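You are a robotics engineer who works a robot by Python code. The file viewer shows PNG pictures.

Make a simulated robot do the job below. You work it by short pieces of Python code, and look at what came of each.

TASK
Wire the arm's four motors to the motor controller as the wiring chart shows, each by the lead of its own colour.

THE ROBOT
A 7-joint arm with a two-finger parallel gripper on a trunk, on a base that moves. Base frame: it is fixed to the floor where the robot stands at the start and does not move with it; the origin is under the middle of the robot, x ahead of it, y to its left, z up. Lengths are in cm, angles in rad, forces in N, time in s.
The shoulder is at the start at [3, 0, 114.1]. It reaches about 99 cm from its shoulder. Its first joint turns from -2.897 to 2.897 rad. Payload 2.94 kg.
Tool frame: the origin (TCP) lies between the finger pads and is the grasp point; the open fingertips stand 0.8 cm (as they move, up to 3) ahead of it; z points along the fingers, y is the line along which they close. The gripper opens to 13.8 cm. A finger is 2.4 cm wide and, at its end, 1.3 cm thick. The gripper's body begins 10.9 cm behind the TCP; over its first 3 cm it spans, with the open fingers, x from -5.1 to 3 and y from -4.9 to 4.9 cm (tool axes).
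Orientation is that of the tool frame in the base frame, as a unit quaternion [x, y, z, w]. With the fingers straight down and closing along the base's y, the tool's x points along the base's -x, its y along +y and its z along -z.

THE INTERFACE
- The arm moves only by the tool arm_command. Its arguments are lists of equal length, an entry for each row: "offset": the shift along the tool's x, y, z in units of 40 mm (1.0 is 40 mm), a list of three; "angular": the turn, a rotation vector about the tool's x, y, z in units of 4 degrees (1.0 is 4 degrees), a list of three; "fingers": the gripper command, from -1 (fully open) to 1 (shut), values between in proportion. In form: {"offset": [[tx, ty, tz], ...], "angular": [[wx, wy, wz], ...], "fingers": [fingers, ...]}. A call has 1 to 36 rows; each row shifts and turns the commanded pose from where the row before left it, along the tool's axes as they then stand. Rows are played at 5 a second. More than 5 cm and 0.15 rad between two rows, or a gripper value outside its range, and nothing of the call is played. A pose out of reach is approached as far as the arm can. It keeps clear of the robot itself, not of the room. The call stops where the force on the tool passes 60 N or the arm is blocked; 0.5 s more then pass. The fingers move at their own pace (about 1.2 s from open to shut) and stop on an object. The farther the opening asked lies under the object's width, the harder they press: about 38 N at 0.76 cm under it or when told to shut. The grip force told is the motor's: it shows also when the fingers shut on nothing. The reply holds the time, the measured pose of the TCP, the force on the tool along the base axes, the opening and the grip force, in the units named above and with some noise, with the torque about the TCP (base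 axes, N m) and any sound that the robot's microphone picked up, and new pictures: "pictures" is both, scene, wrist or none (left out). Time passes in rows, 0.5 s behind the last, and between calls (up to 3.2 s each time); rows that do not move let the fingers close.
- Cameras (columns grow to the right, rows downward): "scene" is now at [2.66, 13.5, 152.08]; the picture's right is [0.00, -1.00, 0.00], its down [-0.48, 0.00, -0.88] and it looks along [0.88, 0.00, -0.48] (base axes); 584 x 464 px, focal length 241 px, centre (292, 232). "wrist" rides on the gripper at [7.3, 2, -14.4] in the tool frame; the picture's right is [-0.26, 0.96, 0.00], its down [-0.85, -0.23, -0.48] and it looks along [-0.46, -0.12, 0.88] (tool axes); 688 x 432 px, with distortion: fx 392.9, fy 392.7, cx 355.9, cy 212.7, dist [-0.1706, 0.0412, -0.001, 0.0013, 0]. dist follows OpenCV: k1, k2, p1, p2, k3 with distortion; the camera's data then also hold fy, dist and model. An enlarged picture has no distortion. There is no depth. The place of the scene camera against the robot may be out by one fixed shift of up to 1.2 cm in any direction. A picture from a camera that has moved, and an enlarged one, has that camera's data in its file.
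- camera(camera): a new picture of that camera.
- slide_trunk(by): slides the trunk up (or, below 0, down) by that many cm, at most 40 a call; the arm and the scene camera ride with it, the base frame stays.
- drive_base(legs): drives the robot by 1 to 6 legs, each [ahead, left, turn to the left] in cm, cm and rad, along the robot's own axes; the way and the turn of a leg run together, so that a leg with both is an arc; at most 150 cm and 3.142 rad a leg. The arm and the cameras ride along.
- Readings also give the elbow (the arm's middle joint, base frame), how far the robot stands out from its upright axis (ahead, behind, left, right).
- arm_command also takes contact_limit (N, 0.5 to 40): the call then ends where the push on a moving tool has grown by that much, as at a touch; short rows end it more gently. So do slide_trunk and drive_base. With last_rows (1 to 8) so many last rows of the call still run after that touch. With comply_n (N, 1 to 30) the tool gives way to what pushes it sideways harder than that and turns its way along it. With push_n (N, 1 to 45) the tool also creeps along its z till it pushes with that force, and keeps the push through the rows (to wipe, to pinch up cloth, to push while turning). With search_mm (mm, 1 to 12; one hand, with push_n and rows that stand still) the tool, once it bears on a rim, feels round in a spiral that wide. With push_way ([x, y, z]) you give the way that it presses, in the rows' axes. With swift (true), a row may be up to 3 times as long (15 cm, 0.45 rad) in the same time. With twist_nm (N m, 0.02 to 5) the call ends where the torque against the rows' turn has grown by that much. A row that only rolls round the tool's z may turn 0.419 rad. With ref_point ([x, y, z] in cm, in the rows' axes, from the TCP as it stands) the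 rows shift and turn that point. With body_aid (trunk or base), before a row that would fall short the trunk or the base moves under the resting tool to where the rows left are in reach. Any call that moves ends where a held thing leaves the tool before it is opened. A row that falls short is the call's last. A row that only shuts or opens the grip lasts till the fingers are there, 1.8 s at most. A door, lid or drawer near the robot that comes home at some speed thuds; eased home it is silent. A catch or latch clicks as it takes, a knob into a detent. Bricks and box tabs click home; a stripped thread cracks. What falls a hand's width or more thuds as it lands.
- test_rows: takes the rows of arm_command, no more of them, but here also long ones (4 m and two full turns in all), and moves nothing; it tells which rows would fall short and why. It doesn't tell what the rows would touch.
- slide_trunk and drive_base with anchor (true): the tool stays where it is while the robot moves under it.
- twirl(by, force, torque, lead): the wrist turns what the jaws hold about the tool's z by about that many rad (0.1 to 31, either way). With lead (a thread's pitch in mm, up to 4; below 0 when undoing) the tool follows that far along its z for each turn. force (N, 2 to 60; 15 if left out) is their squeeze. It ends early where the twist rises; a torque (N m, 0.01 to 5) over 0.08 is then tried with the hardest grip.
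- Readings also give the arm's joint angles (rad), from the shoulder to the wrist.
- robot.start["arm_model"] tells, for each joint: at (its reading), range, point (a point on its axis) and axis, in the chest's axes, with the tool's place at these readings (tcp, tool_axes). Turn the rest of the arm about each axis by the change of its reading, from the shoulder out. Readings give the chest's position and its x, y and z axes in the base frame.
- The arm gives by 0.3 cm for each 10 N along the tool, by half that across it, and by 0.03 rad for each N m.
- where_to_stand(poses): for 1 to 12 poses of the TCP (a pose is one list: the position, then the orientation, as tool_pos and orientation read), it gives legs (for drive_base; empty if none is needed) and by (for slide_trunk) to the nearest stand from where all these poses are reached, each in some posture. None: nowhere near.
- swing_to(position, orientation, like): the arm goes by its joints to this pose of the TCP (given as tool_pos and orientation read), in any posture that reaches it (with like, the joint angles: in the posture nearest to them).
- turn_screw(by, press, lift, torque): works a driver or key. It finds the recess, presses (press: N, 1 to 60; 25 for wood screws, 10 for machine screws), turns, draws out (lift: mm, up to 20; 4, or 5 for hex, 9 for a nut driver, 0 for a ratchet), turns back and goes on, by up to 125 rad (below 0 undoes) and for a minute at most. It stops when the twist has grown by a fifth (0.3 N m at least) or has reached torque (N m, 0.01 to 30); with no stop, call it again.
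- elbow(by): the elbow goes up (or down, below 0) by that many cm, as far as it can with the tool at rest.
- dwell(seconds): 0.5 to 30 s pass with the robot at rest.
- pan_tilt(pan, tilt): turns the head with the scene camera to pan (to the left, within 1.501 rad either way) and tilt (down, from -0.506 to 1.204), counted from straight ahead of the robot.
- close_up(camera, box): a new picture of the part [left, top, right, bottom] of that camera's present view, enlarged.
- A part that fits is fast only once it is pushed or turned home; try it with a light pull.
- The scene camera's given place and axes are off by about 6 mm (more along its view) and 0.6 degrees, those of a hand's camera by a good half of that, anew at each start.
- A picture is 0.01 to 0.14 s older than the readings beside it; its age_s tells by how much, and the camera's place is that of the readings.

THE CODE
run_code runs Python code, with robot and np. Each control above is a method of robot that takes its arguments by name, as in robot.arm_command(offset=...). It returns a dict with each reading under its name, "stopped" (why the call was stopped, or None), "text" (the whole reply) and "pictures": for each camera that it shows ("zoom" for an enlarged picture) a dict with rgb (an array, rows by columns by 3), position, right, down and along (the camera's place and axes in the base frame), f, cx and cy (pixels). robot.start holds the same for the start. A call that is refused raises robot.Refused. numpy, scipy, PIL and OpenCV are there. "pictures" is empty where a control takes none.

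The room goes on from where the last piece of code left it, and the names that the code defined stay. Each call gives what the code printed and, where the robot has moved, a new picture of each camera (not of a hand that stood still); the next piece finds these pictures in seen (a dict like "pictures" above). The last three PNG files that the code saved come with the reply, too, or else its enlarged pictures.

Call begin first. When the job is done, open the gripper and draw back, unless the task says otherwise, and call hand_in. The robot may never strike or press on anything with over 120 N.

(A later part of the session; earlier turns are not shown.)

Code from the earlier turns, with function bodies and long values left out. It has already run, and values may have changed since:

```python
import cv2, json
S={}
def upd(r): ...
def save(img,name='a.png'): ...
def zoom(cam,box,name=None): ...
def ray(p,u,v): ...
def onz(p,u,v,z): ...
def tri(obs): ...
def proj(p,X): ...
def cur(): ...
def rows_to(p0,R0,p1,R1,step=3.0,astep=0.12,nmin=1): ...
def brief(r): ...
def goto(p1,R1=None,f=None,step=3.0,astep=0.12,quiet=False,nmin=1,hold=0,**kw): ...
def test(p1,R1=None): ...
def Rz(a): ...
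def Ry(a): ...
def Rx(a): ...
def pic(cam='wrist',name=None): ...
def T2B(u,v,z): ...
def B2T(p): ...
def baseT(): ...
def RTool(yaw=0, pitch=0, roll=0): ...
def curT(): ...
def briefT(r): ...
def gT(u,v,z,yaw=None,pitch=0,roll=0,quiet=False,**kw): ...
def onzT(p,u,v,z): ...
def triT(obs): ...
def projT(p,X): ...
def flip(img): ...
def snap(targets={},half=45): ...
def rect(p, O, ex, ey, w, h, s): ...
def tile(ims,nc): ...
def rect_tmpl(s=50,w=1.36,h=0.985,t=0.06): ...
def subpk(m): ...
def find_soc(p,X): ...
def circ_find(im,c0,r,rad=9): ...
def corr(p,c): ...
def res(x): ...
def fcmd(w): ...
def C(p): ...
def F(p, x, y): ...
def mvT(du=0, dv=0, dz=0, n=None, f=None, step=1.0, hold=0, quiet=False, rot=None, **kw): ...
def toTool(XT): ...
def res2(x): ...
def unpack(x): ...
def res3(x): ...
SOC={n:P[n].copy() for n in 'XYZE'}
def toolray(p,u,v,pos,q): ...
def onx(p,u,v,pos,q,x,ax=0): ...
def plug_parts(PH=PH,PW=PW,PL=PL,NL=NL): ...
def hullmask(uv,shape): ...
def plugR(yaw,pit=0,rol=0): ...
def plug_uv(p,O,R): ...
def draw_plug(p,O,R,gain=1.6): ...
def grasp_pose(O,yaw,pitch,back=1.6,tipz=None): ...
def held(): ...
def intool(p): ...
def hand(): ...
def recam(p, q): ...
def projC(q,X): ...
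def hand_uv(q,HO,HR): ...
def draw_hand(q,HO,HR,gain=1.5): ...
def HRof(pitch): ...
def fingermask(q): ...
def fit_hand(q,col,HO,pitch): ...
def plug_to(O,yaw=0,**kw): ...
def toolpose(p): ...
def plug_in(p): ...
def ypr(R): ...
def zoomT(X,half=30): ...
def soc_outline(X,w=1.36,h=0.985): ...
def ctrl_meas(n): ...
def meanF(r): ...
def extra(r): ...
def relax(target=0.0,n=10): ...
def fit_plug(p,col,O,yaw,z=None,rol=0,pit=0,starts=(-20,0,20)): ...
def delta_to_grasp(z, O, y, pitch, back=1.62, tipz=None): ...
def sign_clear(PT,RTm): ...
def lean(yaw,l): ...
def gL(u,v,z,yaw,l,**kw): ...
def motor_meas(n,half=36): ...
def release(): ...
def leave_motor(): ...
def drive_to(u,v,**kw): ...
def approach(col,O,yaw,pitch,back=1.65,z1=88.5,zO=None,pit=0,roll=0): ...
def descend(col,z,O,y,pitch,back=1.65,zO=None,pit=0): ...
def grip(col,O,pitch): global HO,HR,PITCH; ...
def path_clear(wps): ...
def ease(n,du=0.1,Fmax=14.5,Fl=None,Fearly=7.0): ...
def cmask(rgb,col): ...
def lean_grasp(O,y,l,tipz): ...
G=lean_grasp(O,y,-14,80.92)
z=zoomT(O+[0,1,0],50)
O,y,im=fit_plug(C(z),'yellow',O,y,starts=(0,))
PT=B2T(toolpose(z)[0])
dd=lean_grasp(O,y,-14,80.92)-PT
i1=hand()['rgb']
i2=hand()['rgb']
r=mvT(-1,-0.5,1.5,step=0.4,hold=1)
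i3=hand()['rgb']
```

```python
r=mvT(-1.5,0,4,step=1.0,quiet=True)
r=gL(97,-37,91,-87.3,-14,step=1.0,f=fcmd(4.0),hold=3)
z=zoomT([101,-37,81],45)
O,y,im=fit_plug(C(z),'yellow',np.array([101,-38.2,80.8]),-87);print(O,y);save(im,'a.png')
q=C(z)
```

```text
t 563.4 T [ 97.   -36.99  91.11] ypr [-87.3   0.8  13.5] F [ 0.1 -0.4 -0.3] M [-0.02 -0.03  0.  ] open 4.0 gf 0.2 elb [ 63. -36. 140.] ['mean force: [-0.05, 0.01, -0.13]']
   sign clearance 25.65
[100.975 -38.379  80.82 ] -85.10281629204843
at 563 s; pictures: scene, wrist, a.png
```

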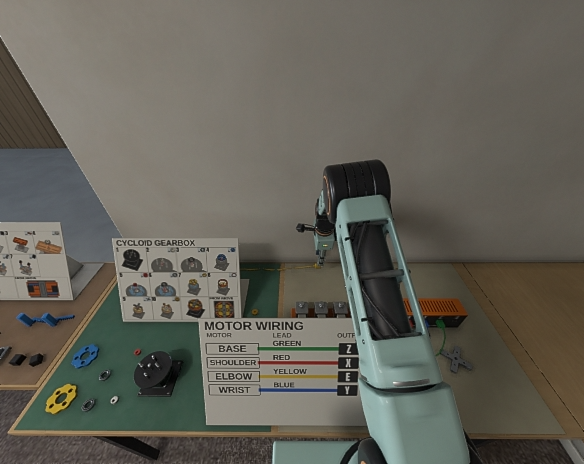

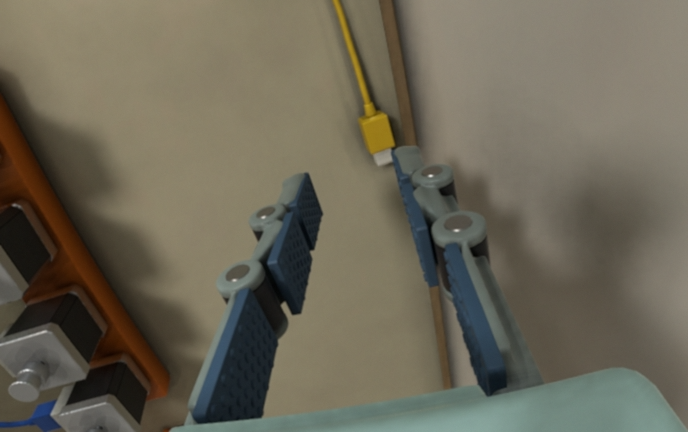

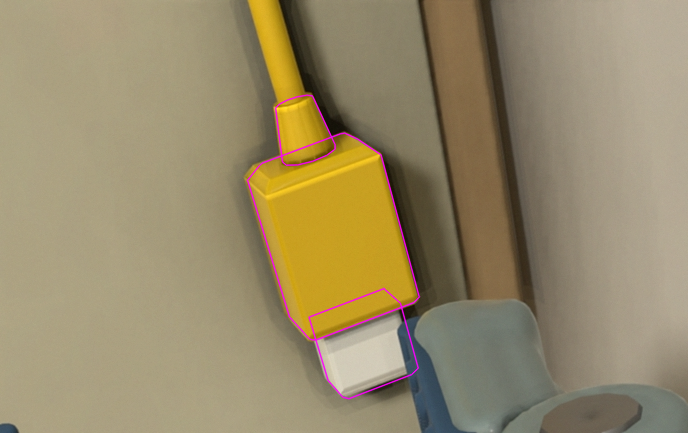

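```python
print('table edge',onzT(q,510,170,80.0),'mat edge',onzT(q,445,170,80.2))
G=lean_grasp(O,y,-12,80.6);G[0]-=0.08;print(G)
r=gL(G[0]-0.3,G[1],89,y,-12,step=1.0,contact_limit=3,f=fcmd(2.3),hold=3)
if not r['stopped']: r=gL(G[0],G[1],85.8,y,-12,step=0.5,contact_limit=3,hold=2)
z=zoomT(O+[0,1,0],50)
O,y,im=fit_plug(C(z),'yellow',O,y,starts=(0,));print(O,y);save(im,'a.png')
PT=B2T(toolpose(z)[0]);PT[2]=(PT[2]+curT()[0][2])/2
dd=lean_grasp(O,y,-12,80.6)-PT;print(dd)
```

```text
table edge [103.905 -37.253  80.   ] mat edge [102.859 -36.924  80.2  ]
[100.156 -36.984  83.515]
t 565.6 T [ 99.91 -37.1   89.07] ypr [-85.2   0.8  12.2] F [ 0.3 -0.1 -0.1] M [ 0.04 -0.02  0.  ] open 2.27 gf 0.1 elb [ 65. -37. 135.] ['mean force: [0.15, 0.23, -0.2]']
   sign clearance 28.72
t 567.6 T [100.17 -36.82  85.78] ypr [-85.3   1.2  12. ] F [ 0.3 -1.   0.7] M [0.01 0.01 0.01] open 2.27 gf 0.1 elb [ 66. -36. 133.] ['mean force: [0.2, 0.3, -0.08]']
   sign clearance 28.29
[101.057 -38.203  80.82 ] -85.0383766697152
[ 0.167 -0.023 -2.253]
at 568 s; pictures: scene, wrist, a.png
```

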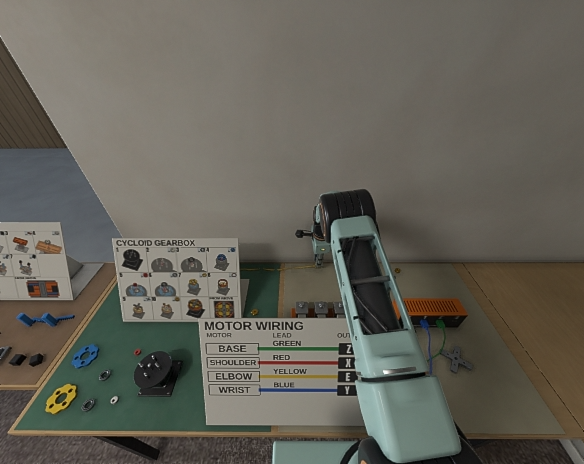

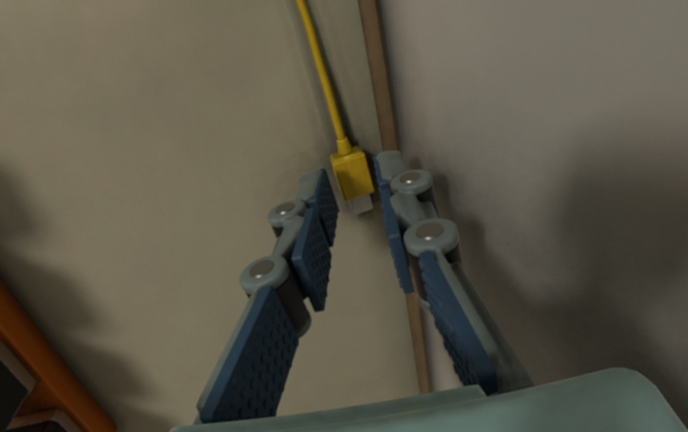

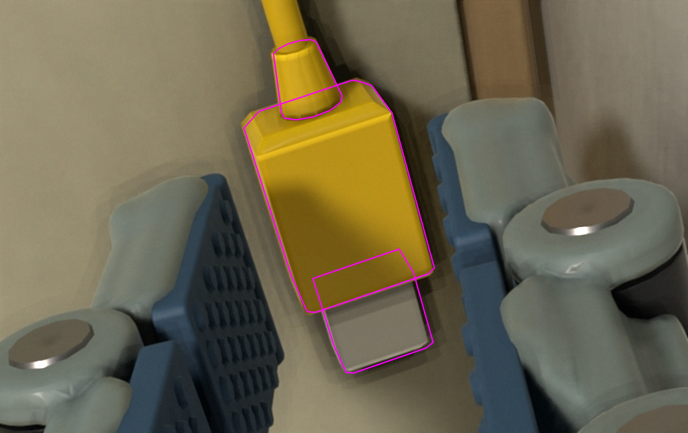

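```python
r=mvT(0.1,0,-1.6,step=0.3,contact_limit=3)
if not r['stopped']: r=mvT(0,0,-1.0,step=0.08,contact_limit=2.5)
r=upd(robot.dwell(seconds=0.5));briefT(r)
save(np.clip(hand()['rgb']*1.5,0,255).astype(np.uint8),'a.png')
```

```text
t 569.2 T [100.24 -36.83  84.21] ypr [-85.3   1.2  12. ] F [0.  0.3 0.1] M [ 0.02  0.02 -0.04] open 2.27 gf 0.0 elb [ 66. -36. 132.] []
t 572.2 T [100.24 -36.77  83.5 ] ypr [-85.3   1.2  12. ] F [0.2 0.4 0.7] M [-0.03  0.05  0.  ] open 2.27 gf 0.2 elb [ 67. -37. 131.] ["stopped in row 13: the force on the tool changed by as much as was asked; the commanded pose now lies on the row's line, as far along as the tool got"]
t 572.8 T [100.24 -36.77  83.5 ] ypr [-85.3   1.2  12. ] F [ 0.8 -1.   0.5] M [ 0.01 -0.   -0.02] open 2.27 gf 0.1 elb [ 66. -37. 131.] ['mean force: [-0.15, -0.21, 0.21]']
at 573 s; pictures: scene, wrist, a.png
```

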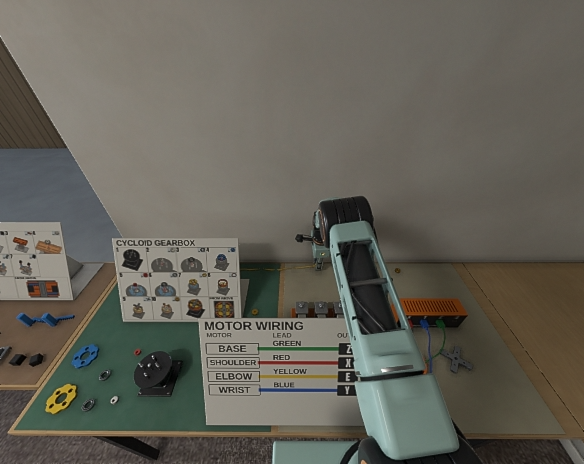

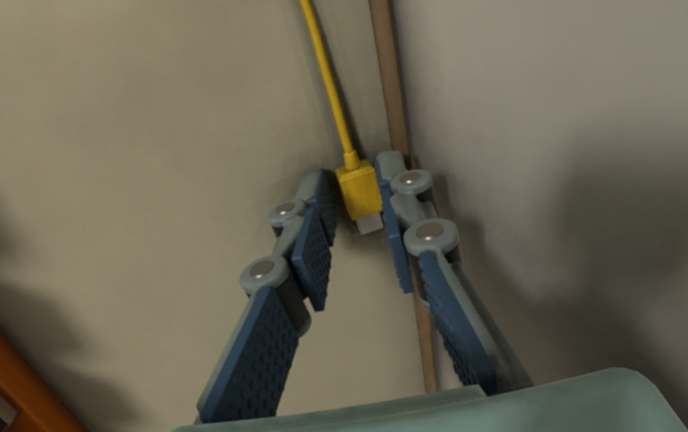

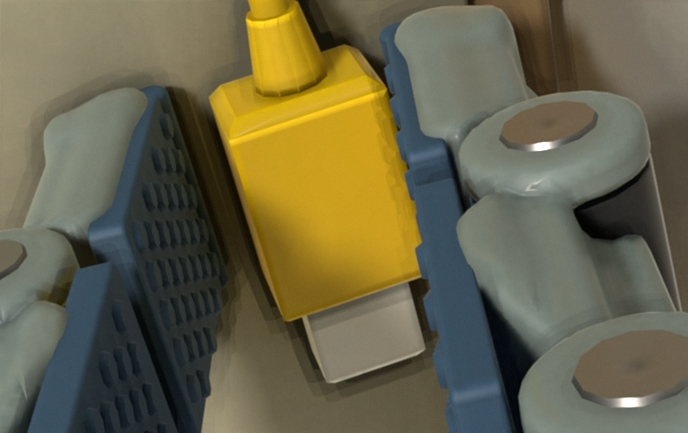

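```python
r=mvT(f=fcmd(1.5),hold=3)
i1=hand()['rgb']
r=mvT(-2,0,0.15,step=0.3,hold=1,contact_limit=6)
i2=hand()['rgb']
save(np.clip(tile([i[:,100:560] for i in(i1,i2)],3)*1.4,0,255).astype(np.uint8),'a.png')
```

```text
t 573.9 T [100.24 -36.77  83.52] ypr [-85.3   1.2  12. ] F [-0.4 -0.4  2.7] M [-0.01  0.01 -0.02] open 1.85 gf 10.5 elb [ 66. -37. 131.] ['mean force: [0.0, 0.02, 0.99]']
t 575.8 T [ 98.22 -36.89  83.58] ypr [-85.3   1.2  12. ] F [-0.1  0.2 -0.6] M [-0.01  0.02  0.02] open 1.85 gf 11.3 elb [ 66. -36. 133.] []
at 576 s; pictures: scene, wrist, a.png
```

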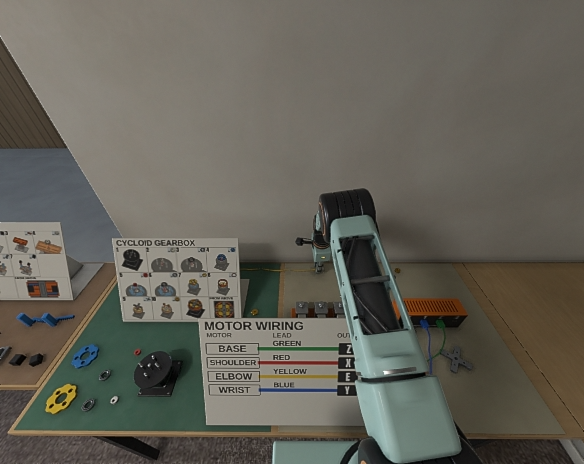

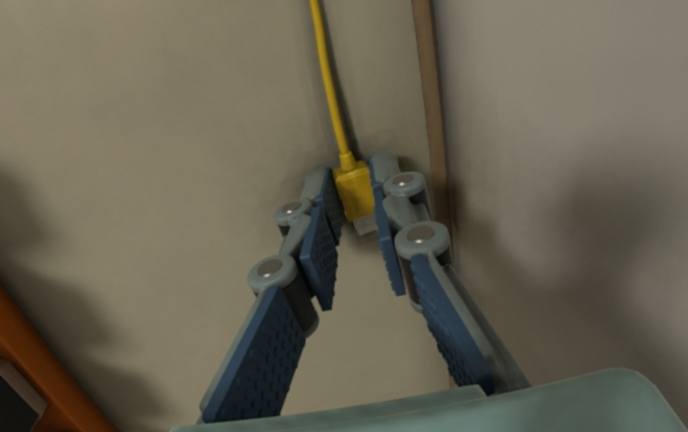

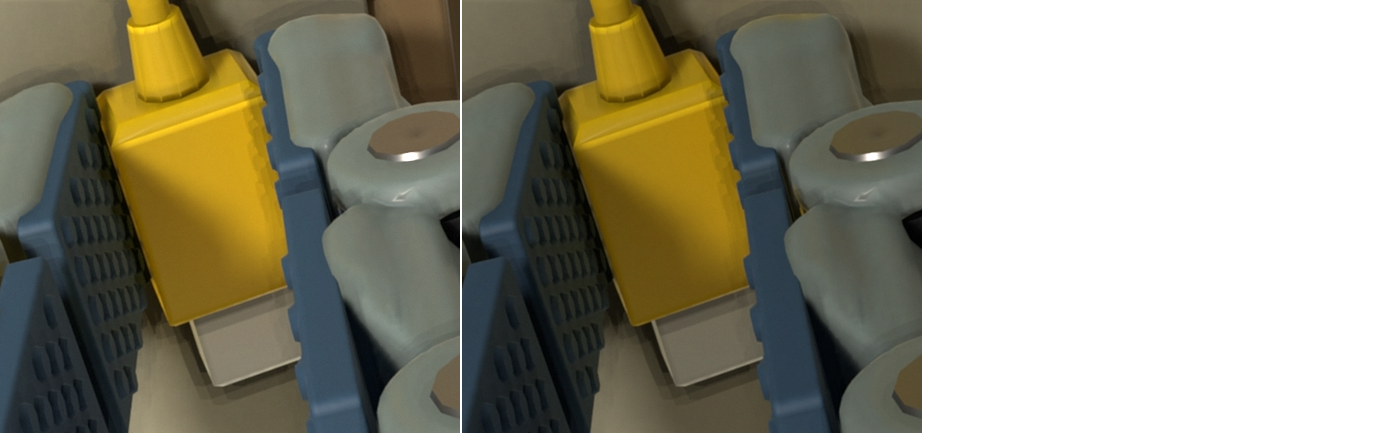

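```python
r=mvT(-5,-3,0.4,step=0.6,contact_limit=5)
r=mvT(-2.5,-17,0,step=0.8,contact_limit=5)
print(S['joint angles'])
save(zoom('scene',[210,230,400,340])['rgb'],'a.png')
```

```text
t 578.4 T [ 93.18 -39.82  84.02] ypr [-85.2   1.1  11.8] F [-0.2  1.  -0.9] M [-0.01  0.01 -0.02] open 1.85 gf 10.5 elb [ 64. -38. 137.] []
t 585.7 T [ 90.68 -56.92  84.02] ypr [-85.2   1.1  11.8] F [-0.5 -0.  -0.3] M [-0.   -0.01 -0.01] open 1.85 gf 10.8 elb [ 63. -50. 137.] []
[0.305, 1.075, 0.0, 1.45, 0.141, 0.422, 1.058]
at 586 s; pictures: scene, wrist, a.png
```

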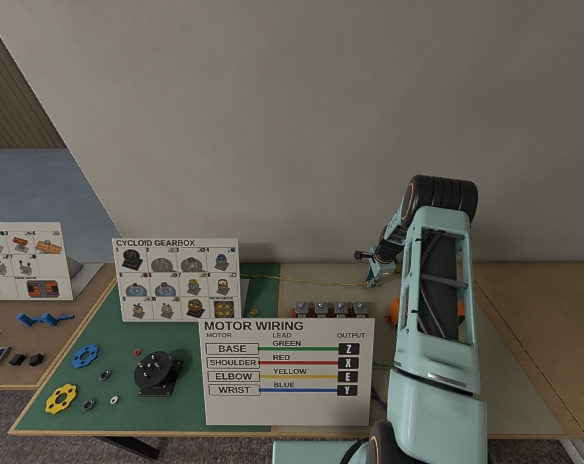

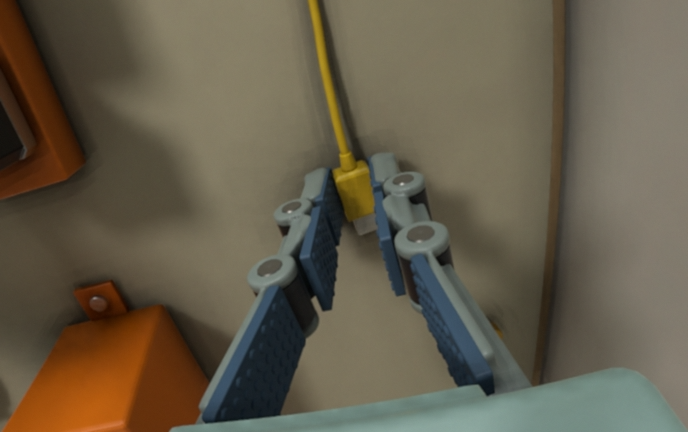

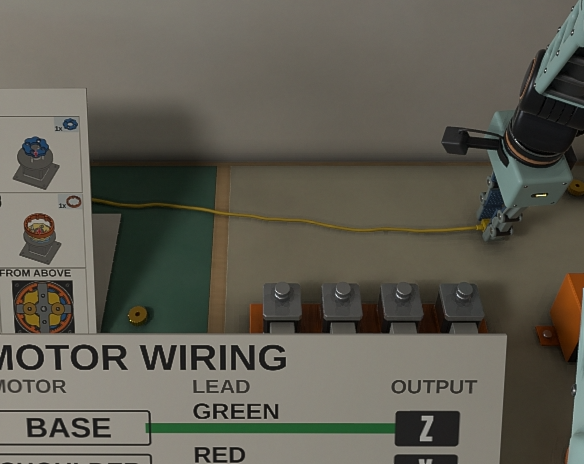

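```python
r=mvT(0,-3,1.0,step=0.6,contact_limit=5)
r=drive_to(28.3,-59,contact_limit=6);briefT(r)
save(zoom('scene',[150,230,440,350])['rgb'],'a.png')
```

```text
t 587.3 T [ 90.63 -59.74  84.94] ypr [-85.2   1.1  11.8] F [-0.3  0.4 -0.3] M [0.03 0.03 0.03] open 1.85 gf 10.9 elb [ 62. -51. 137.] []
base (array([ 28.364, -58.972]), np.float64(-0.02236554524696821)) dt 4.4 None []
t 591.7 T [ 90.75 -78.76  84.99] ypr [-85.3   1.4  11.7] F [-0.7  0.5 -0.1] M [-0.   -0.01  0.  ] open 1.85 gf 11.3 elb [ 63. -70. 137.] []
at 592 s; pictures: scene, wrist, a.png
```

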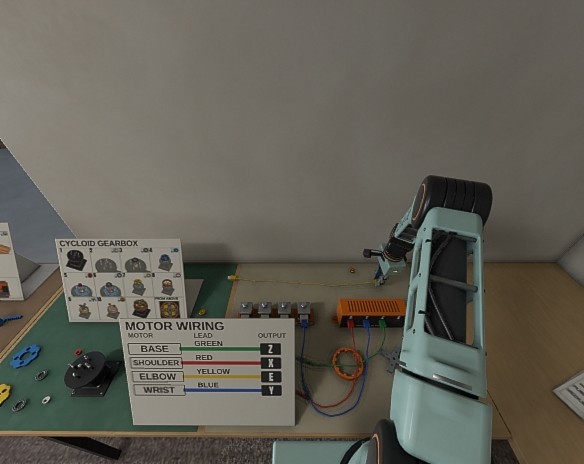

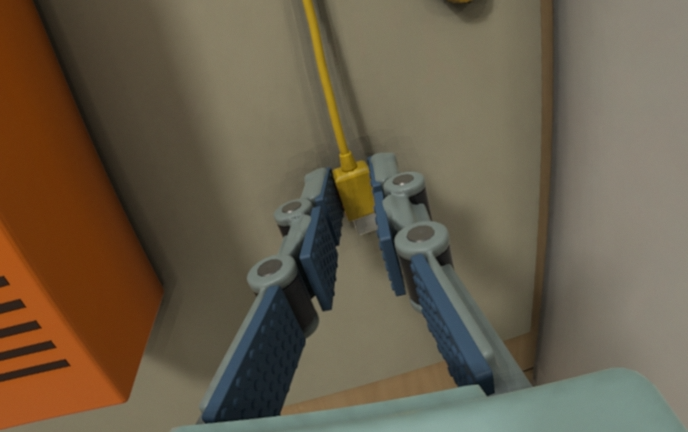

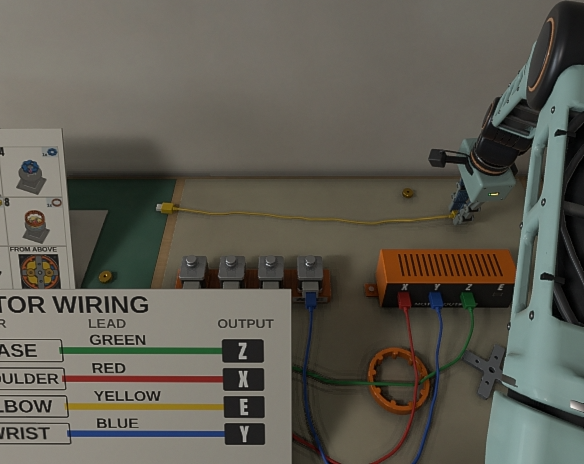

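```python
r=mvT(-0.7,-10,-0.6,step=0.6,contact_limit=5)
r=mvT(0,0,-1.0,step=0.1,contact_limit=2.5)
r=mvT(f=fcmd(2.8),hold=3)
r=mvT(-1,0,6,step=1.0)
r=gT(84,-72,102,-45,0,hold=1)
save(zoom('scene',[150,230,440,350])['rgb'],'a.png')
```

```text
t 596.3 T [ 89.92 -88.75  84.23] ypr [-85.3   1.4  11.7] F [-0.5 -0.  -0.3] M [ 0.02 -0.    0.02] open 1.85 gf 11.1 elb [ 61. -76. 134.] []
t 598.7 T [ 90.09 -88.81  83.54] ypr [-85.3   1.4  11.7] F [0.8 0.2 0.4] M [-0.   -0.03 -0.01] open 1.85 gf 10.8 elb [ 62. -76. 134.] ["stopped in row 10: the force on the tool changed by as much as was asked; the commanded pose now lies on the row's line, as far along as the tool got"]
t 599.9 T [ 90.1  -88.8   83.59] ypr [-85.3   1.2  11.9] F [ 1.4 -1.   1.5] M [ 0.02 -0.01  0.  ] open 2.83 gf 0.0 elb [ 61. -76. 134.] ['mean force: [0.36, 0.26, 0.83]']
t 601.6 T [ 88.97 -88.94  89.53] ypr [-85.3   1.2  11.9] F [-0.2  0.1 -0.2] M [ 0.03 -0.01 -0.05] open 2.83 gf 0.1 elb [ 60. -76. 139.] []
t 603.8 T [ 84.04 -71.76 102.  ] ypr [-44.8   0.   -0.1] F [ 0.6 -0.2  0.3] M [ 0.01 -0.   -0.01] open 2.83 gf 0.2 elb [ 55. -66. 149.] []
at 604 s; pictures: scene, wrist, a.png
```

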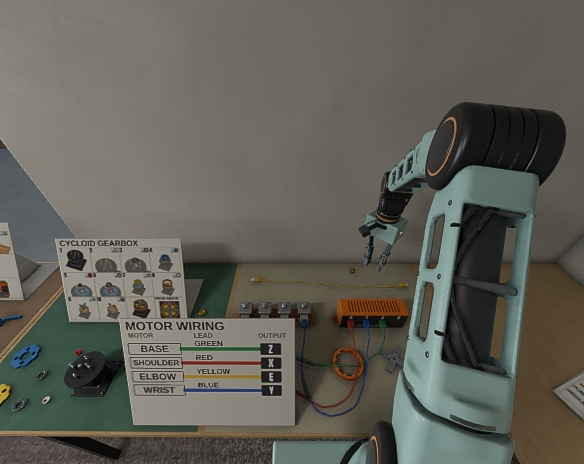

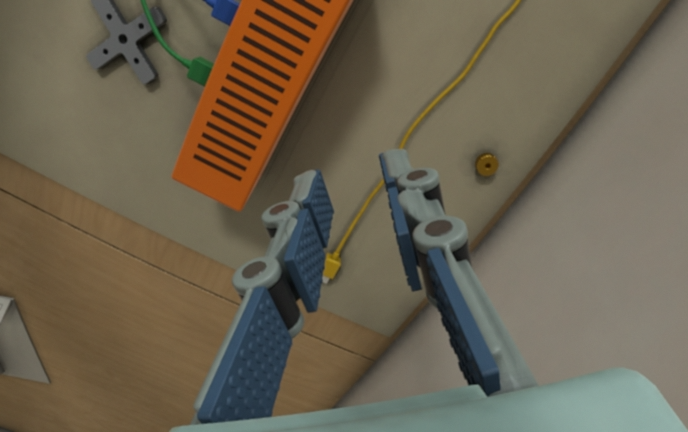

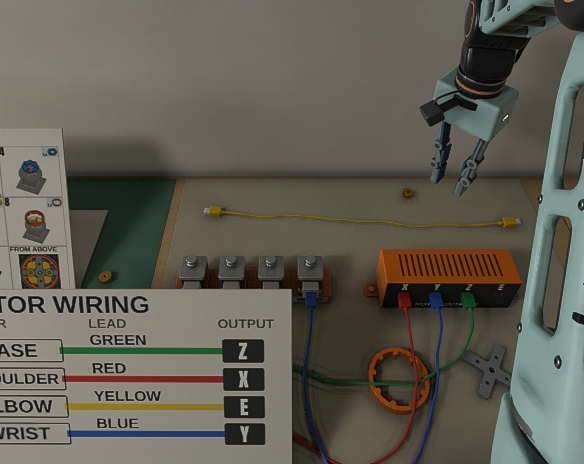

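```python
X0=onzT(seen['scene'],256,280,81);print(X0)
r=gT(80,-62,106,20,0)
r=drive_to(28.3,-43)
r=gT(90,X0[1]-3,98,85,-9,hold=1)
q=C(pic());m=cmask(q['rgb'],'yellow').astype(np.uint8)
er=cv2.morphologyEx(m,cv2.MORPH_OPEN,np.ones((11,11),np.uint8));nl,lab,st,cen=cv2.connectedComponentsWithStats(er)
cands=[onzT(q,*c_,81.2) for c_ in cen[1:]];print(cands)
```

```text
[ 92.687 -30.604  81.   ]
t 606.1 T [ 80.06 -62.08 106.08] ypr [19.8 -0.2  0.1] F [ 0.   0.1 -0.4] M [ 0.03 -0.02  0.02] open 2.83 gf 0.1 elb [ 51. -65. 153.] []
base (array([ 28.111, -42.934]), np.float64(-0.136957104273133)) dt 2.1 None []
t 610.7 T [ 89.79 -33.56  97.99] ypr [85.1 -9.1  0.1] F [ 0.2  0.9 -0.9] M [-0.03  0.03  0.06] open 2.83 gf 0.0 elb [ 62. -44. 141.] []
[array([ 93.193, -30.882,  81.2  ])]
at 611 s; pictures: scene, wrist
```

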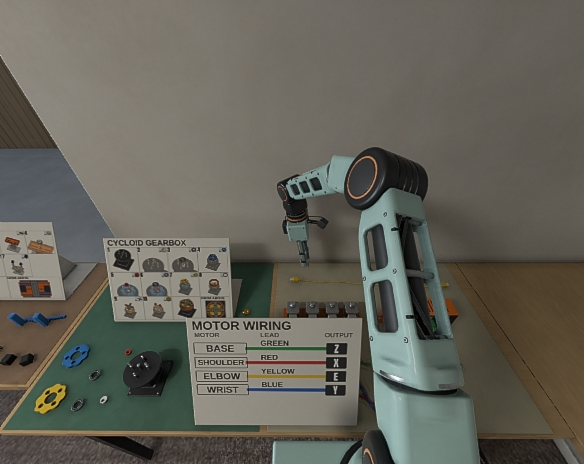

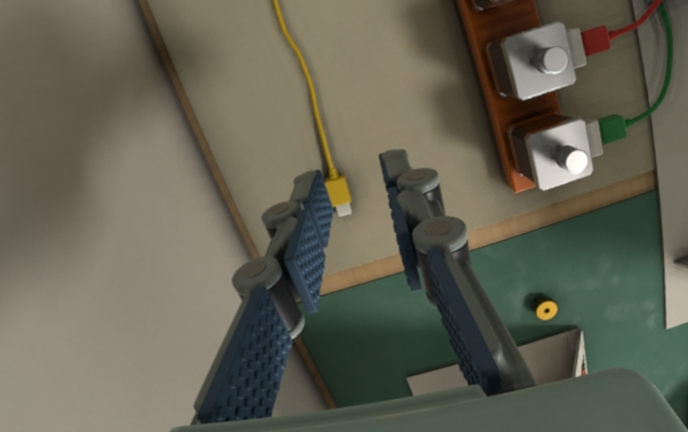

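```python
r=gT(92.5,-32,96,85,-9,hold=1)
z,O,y=approach('yellow',cands[0]+[0.1,1.2,-0.4],85,-9,back=1.8)
```

```text
t 611.5 T [ 92.68 -32.    95.99] ypr [84.9 -9.2  0.1] F [-0.2 -0.6 -0.7] M [-0.04  0.03 -0.01] open 2.83 gf 0.0 elb [ 65. -42. 138.] []
fit [ 93.218 -29.388  80.82 ] 85.08450722693256
t 615.1 T [ 93.04 -30.67  88.56] ypr [85.4 -8.5 -0.3] F [ 0.4 -0.2 -0.4] M [-0.02  0.    0.01] open 2.52 gf 0.0 elb [ 66. -40. 133.] ['mean force: [0.11, -0.31, -0.42]']
fit [ 93.274 -29.42   80.82 ] 85.01753036101586
at 615 s; pictures: scene, wrist, a.png
```

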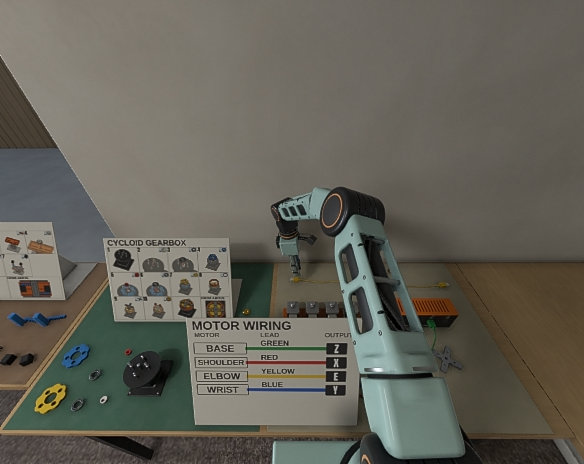

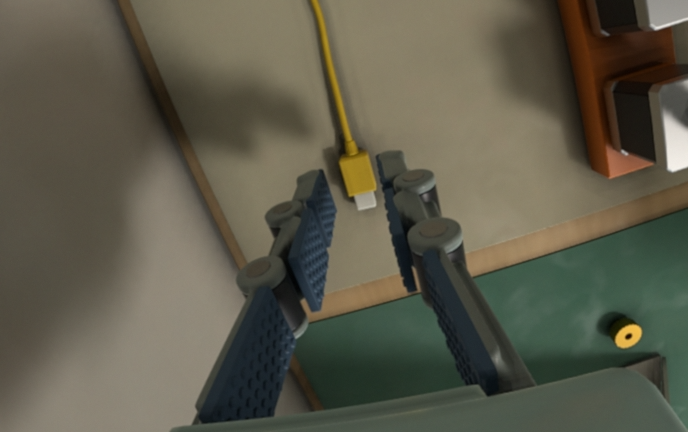

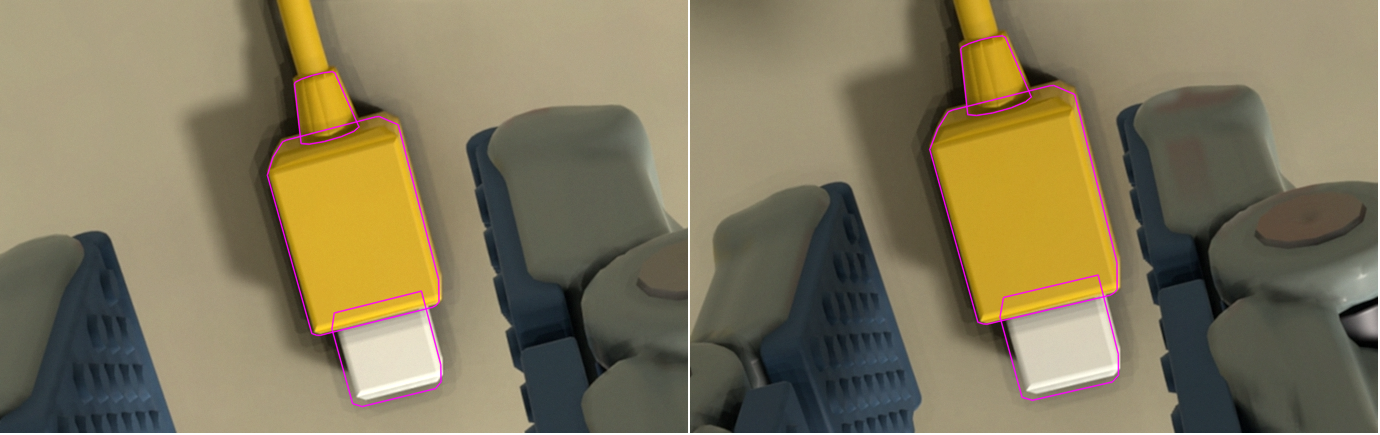

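```python
z,O,y=descend('yellow',z,O,y,-8.6,back=1.83)
if not S['stopped']:
    grip('yellow',O,float(curT()[1][1]))
    if 1.5<S['opening']<1.9:
        r=mvT(-1,-1,5,step=1.0,quiet=True)
        r=gT(87,-36,97,80,-9,step=1.2)
        v=SOC['ELBOW'][1]
        wps=[(75,v,99,50,5),(71,v,97,0,14),(70.2,v,93,0,15),(70.1,v,87.7,0,14)]
        print(path_clear(wps))
        r=gL(*wps[0],step=1.0,astep=0.08)
        r=gL(*wps[1],step=1.0,astep=0.08)
```

```text
[ 0.22  -0.069 -5.04 ] -0.42850641804145084
t 618.3 T [ 93.27 -30.69  83.58] ypr [84.9 -8.6 -0.3] F [-0.8 -1.   0. ] M [-0.   -0.01  0.02] open 2.52 gf 0.1 elb [ 67. -40. 130.] ['mean force: [0.17, 0.02, -0.14]']
fit [ 93.324 -29.441  80.82 ] 85.10553873053775 in tool [-1.732 -0.099  2.453] z 83.50236819168057
t 620.9 T [ 93.28 -30.69  83.59] ypr [84.9 -8.6 -0.3] F [-0.1 -0.1 -0.6] M [ 0.01 -0.    0.  ] open 1.72 gf 38.2 elb [ 67. -40. 130.] ['mean force: [0.1, -0.02, 0.02]']
HO [-1.764  0.02   2.498]
t 624.9 T [ 87.1  -36.12  97.2 ] ypr [79.9 -9.3  0.1] F [-0.7 -0.7 -1. ] M [-0.01  0.02  0.02] open 1.72 gf 38.1 elb [ 61. -45. 143.] []
[np.float64(8.01), np.float64(5.78), np.float64(3.04), np.float64(1.78)]
t 628.2 T [ 75.1  -42.6   98.92] ypr [50.4 -3.1  3.8] F [ 0.8  0.3 -0.1] M [-0.05 -0.   -0.01] open 1.72 gf 37.8 elb [ 54. -50. 150.] []
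   sign clearance 8.02
t 631.0 T [ 71.08 -42.55  96.85] ypr [  0.1 -13.8   0.4] F [-0.  -0.9 -0.1] M [-0.   -0.02  0.08] open 1.72 gf 38.0 elb [ 55. -47. 150.] []
   sign clearance 5.67
at 631 s; pictures: scene, wrist, b.png, c.png
```

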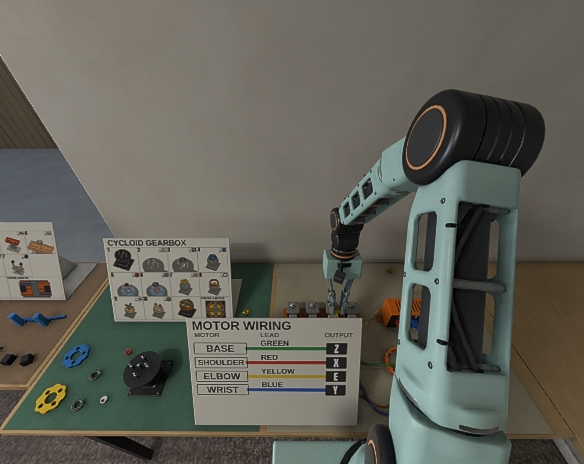

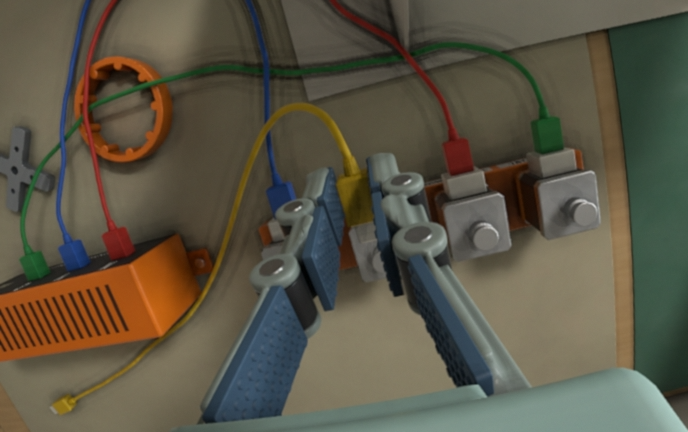

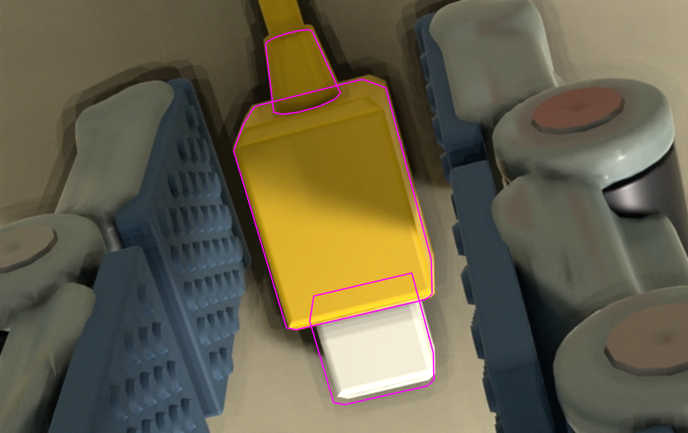

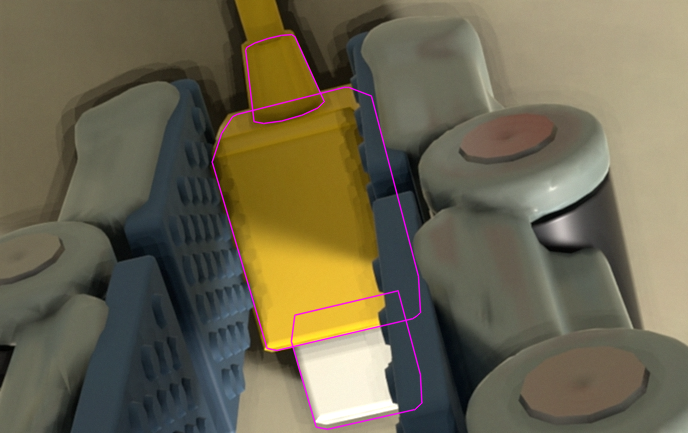

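```python
r=gL(*wps[2],step=1.0,contact_limit=3)
if not r['stopped']: r=gL(*wps[3],step=0.6,contact_limit=3)
if not r['stopped']: r=plug_to([71.35,v+0.05,84.76],0,step=0.4,astep=0.03,contact_limit=3,hold=2)
z=motor_meas('ELBOW')
```

```text
t 633.0 T [ 70.13 -42.69  93.03] ypr [  0.1 -14.8  -0.1] F [-0.4  1.  -0.4] M [-0.02 -0.01  0.02] open 1.72 gf 37.9 elb [ 57. -48. 148.] []
   sign clearance 2.91
t 635.5 T [ 70.13 -42.67  87.79] ypr [ -0.4 -14.4  -0.1] F [ 0.3 -0.5 -0.1] M [-0.02  0.03 -0.01] open 1.72 gf 38.5 elb [ 60. -47. 145.] []
   sign clearance 2.35
t 636.8 T [ 69.88 -42.54  87.44] ypr [ 0.1 -9.  -0.2] F [-0.6 -0.6  0.5] M [-0.02  0.03  0.01] open 1.72 gf 37.7 elb [ 59. -47. 146.] ['mean force: [0.25, 0.2, -0.19]']
plug [ 71.226 -42.547  84.734] [ 0.196 -0.297 -0.118] by reading [ 71.233 -42.523  84.698] socket-plug [ 1.644 -0.093 -0.044]
at 637 s; pictures: scene, wrist, a.png
```

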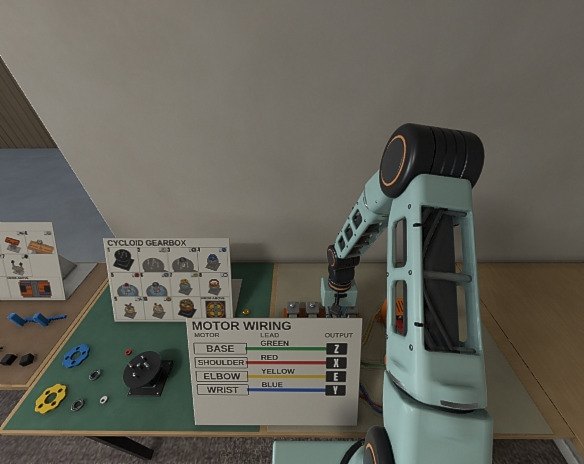

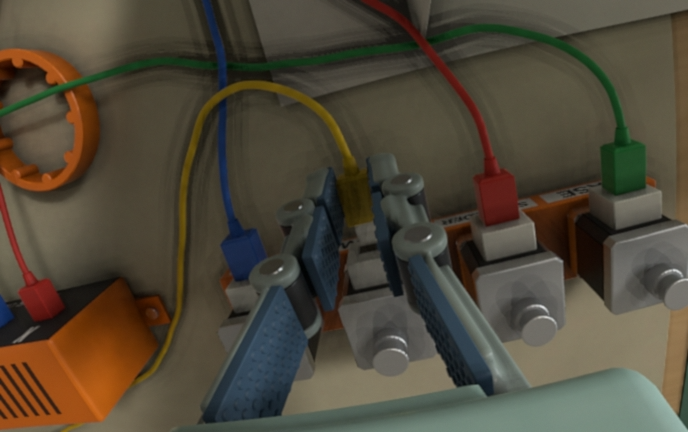

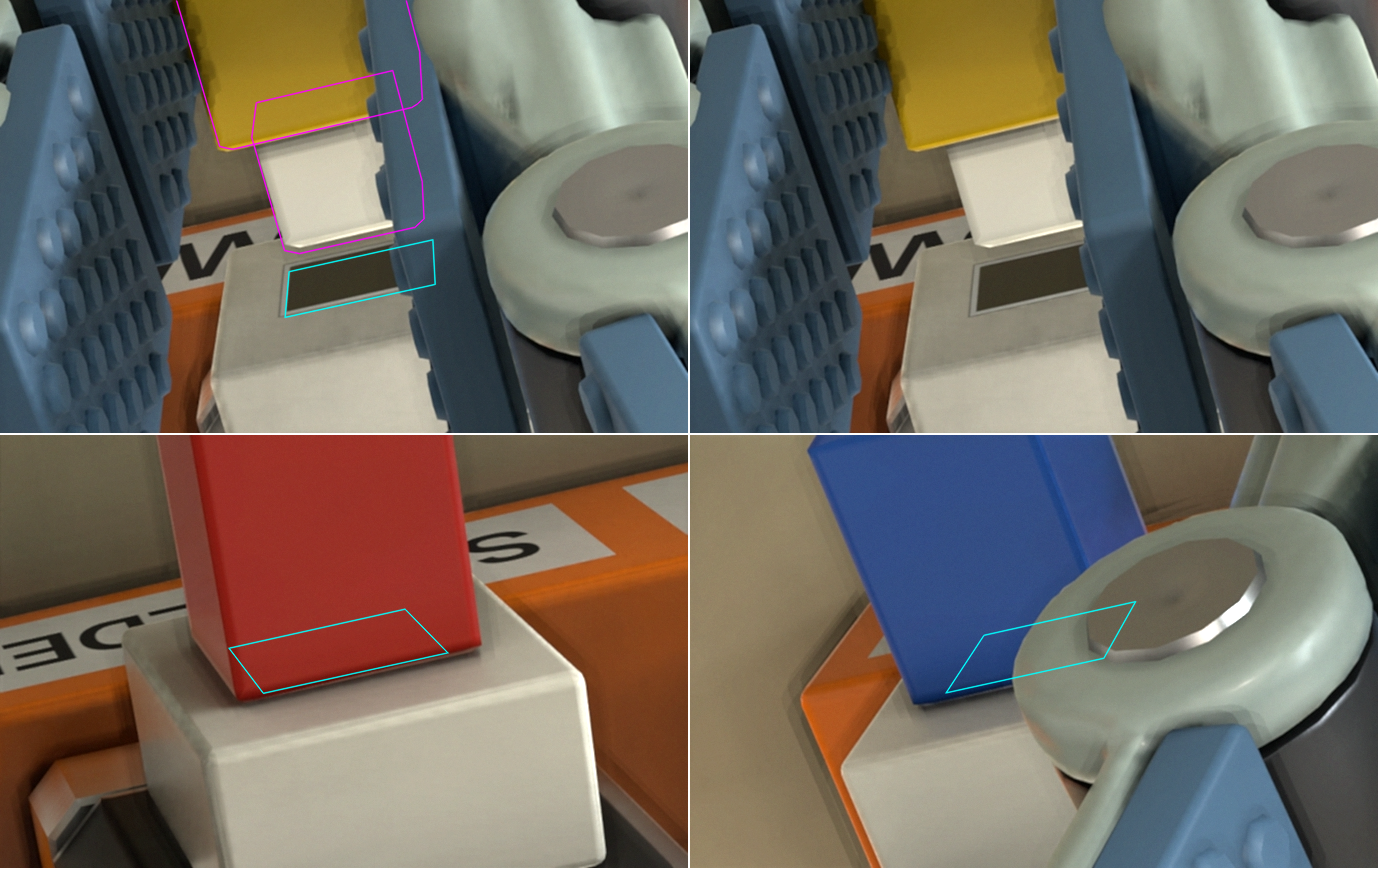

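```python
r=mvT(0.35,-0.08,0.02,hold=2,step=0.25)
Fl,sn=ease(27)
z=motor_meas('ELBOW')
```

```text
t 637.7 T [ 70.22 -42.62  87.54] ypr [ 0.1 -9.  -0.2] F [-0.1  0.  -0.2] M [-0.02  0.03  0.01] open 1.72 gf 37.9 elb [ 60. -47. 146.] ['mean force: [-0.23, -0.02, 0.22]']
0 [0 0] O [ 71.78 -42.69  84.88] F [ 0.1 -0.  -0.1] []
1 [0 0] O [ 71.8  -42.6   84.77] F [0.  0.1 0.1] []
2 [0 0] O [ 71.86 -42.77  84.82] F [ 0.  -0.3  0.1] []
3 [0 0] O [ 71.97 -42.65  84.84] F [-1.3  0.3  0.5] []
4 [0 0] O [ 72.   -42.65  84.85] F [-2.4 -0.2  0.2] []
5 [0 0] O [ 72.07 -42.57  84.86] F [-3.   0.3 -0.2] []
6 [0 0] O [ 72.12 -42.57  84.86] F [-4.   0.4  0.7] []
7 [0 0] O [ 72.18 -42.56  84.73] F [-4.5  0.1  0.5] []
8 [0 0] O [ 72.31 -42.62  84.78] F [-3.8  0.3  0.4] []
9 [0 0] O [ 72.35 -42.63  84.79] F [-5.3  0.   0.6] []
10 [0 0] O [ 72.3  -42.65  84.82] F [-6.4  0.8  1.1] []
11 [0.01 0.03] O [ 72.29 -42.65  84.81] F [-6.8  0.3  1.2] []
12 [0.   0.03] O [ 72.46 -42.68  84.74] F [-7.9  0.2 -1.3] []
13 [ 0.   -0.03] O [ 72.49 -42.69  84.74] F [-9.3 -0.2 -0.7] []
14 [ 0.   -0.02] O [ 72.44 -42.6   84.81] F [-9.9  0.2 -0.4] []
15 [0 0] O [ 72.48 -42.61  84.81] F [-11.1  -0.   -0.1] []
16 [0 0] O [ 72.51 -42.67  84.79] F [-11.6   0.3   0. ] []
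17 [0 0] O [ 72.99 -42.46  84.72] F [-8.9 -0.2 -1. ] ['heard: snap']
18 [ 0.   -0.02] O [ 73.03 -42.47  84.72] F [-9.3 -0.1 -0.5] []
19 [0 0] O [ 73.04 -42.47  84.72] F [-9.8  0.2 -0.6] []
20 [0 0] O [ 72.94 -42.55  84.83] F [-12.5   0.3   0. ] []
21 [0 0] O [ 72.94 -42.55  84.83] F [-14.    0.4  -0.1] []
22 [0 0] O [ 72.94 -42.56  84.83] F [-16.2  -0.    0.1] []
snapped True
plug [ 72.793 -42.532  84.794] [ 0.107 -1.398 -0.081] by reading [ 72.944 -42.556  84.834] socket-plug [ 0.077 -0.108 -0.104]
at 658 s; pictures: scene, wrist, a.png
```

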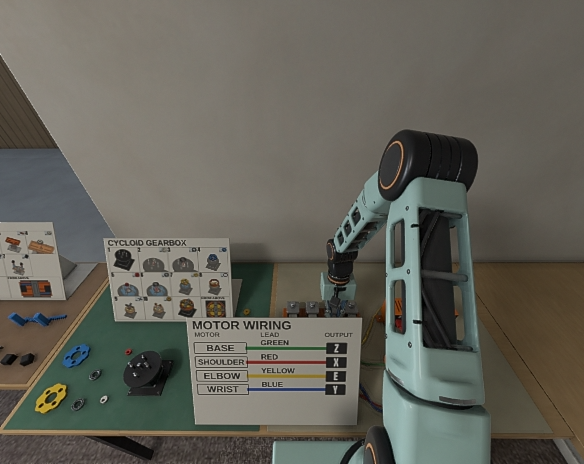

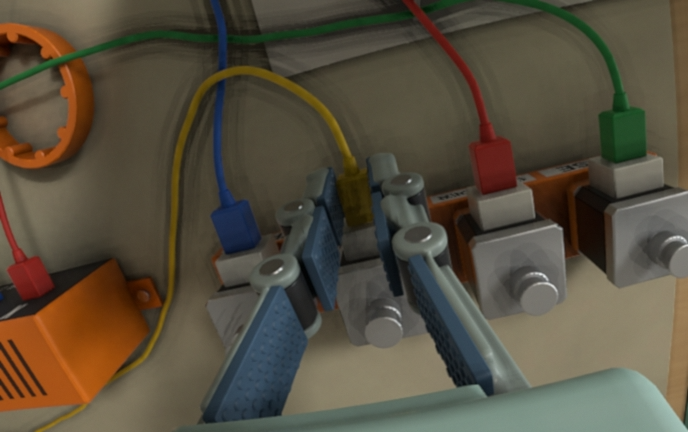

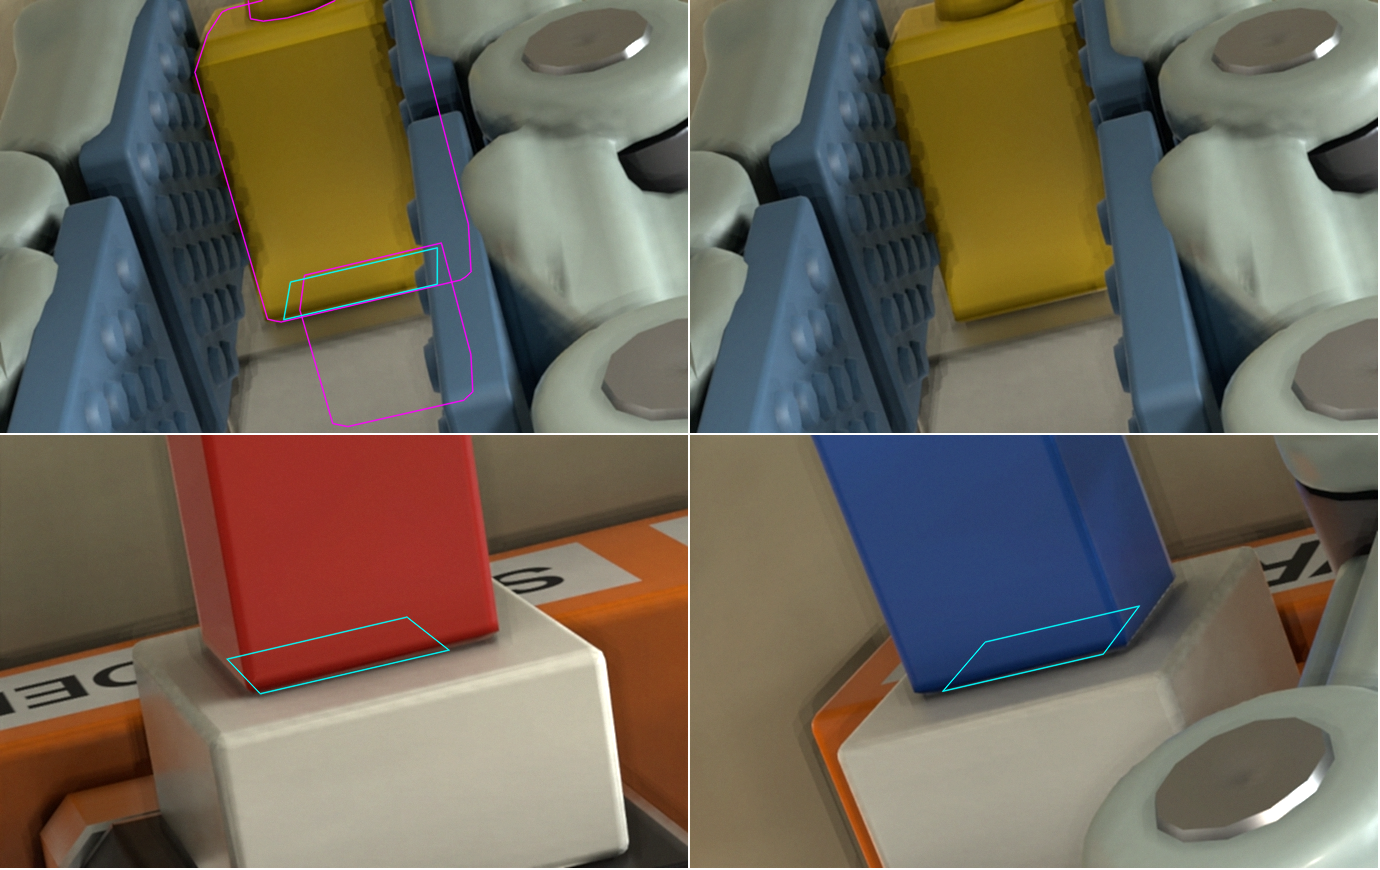

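```python
release(); leave_motor()
r=gT(78,-52,106,0,0)
r=drive_to(28.0,-60)
r=gT(88,-78,98,-78,5,hold=1)
q=C(pic());m=cmask(q['rgb'],'yellow').astype(np.uint8)
er=cv2.morphologyEx(m,cv2.MORPH_OPEN,np.ones((11,11),np.uint8));nl,lab,st,cen=cv2.connectedComponentsWithStats(er)
cands=[onzT(q,*c_,81.2) for c_ in cen[1:]];print(cands)
```

```text
relax -0.25 [ 72.95 -42.55  84.82] [-12.2   0.    2.2] []
relax -0.25 [ 72.95 -42.55  84.83] [-8.8  0.1 -1.1] []
relax -0.25 [ 72.94 -42.55  84.82] [-6.1  0.1 -1.6] []
relax -0.25 [ 72.95 -42.55  84.82] [-0.5 -0.1 -2.8] []
relax -0.08 [ 72.95 -42.55  84.81] [ 1.7 -0.2 -0.5] []
relax 0.09 [ 72.95 -42.55  84.82] [ 0.7 -0.   0.2] []
t 666.1 T [ 71.57 -42.57  87.54] ypr [ 0.2 -8.5 -0.1] F [ 0.3 -0.3 -0.1] M [0.03 0.03 0.  ] open 2.66 gf 0.1 elb [ 59. -47. 146.] ['mean force: [0.24, 0.11, 0.09]']
t 667.5 T [ 71.47 -42.72  89.45] ypr [ 0.2 -8.5  0. ] F [-0.3  0.3 -0.1] M [ 0.02 -0.04 -0.01] open 2.66 gf 0.0 elb [ 58. -47. 147.] []
1.4928909055676216
t 668.9 T [ 71.87 -42.55  92.06] ypr [ -0.1 -11.1  -0.2] F [1.4 0.6 0. ] M [-0.    0.05  0.02] open 2.66 gf 0.0 elb [ 58. -47. 148.] []
   sign clearance 3.42
t 671.9 T [ 74.11 -42.56  98.14] ypr [ -0.3 -11.1   0.5] F [-1.2  0.9  0.1] M [ 0.01  0.02 -0.01] open 2.66 gf 0.0 elb [ 55. -47. 150.] []
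   sign clearance 8.01
t 673.4 T [ 78.11 -51.89 105.76] ypr [ 0.3  0.3 -0. ] F [ 0.3  0.2 -0.3] M [-0.02 -0.01  0.  ] open 2.66 gf 0.0 elb [ 50. -50. 153.] []
base (array([ 28.285, -60.233]), np.float64(-0.07966132476005061)) dt 2.3 None []
t 678.6 T [ 87.97 -77.96  97.94] ypr [-78.1   4.7  -0.1] F [0.2 0.3 0.6] M [-0.01  0.    0.03] open 2.66 gf 0.0 elb [ 60. -66. 144.] []
[array([ 97.957, -71.405,  81.2  ])]
at 679 s; pictures: scene, wrist
```

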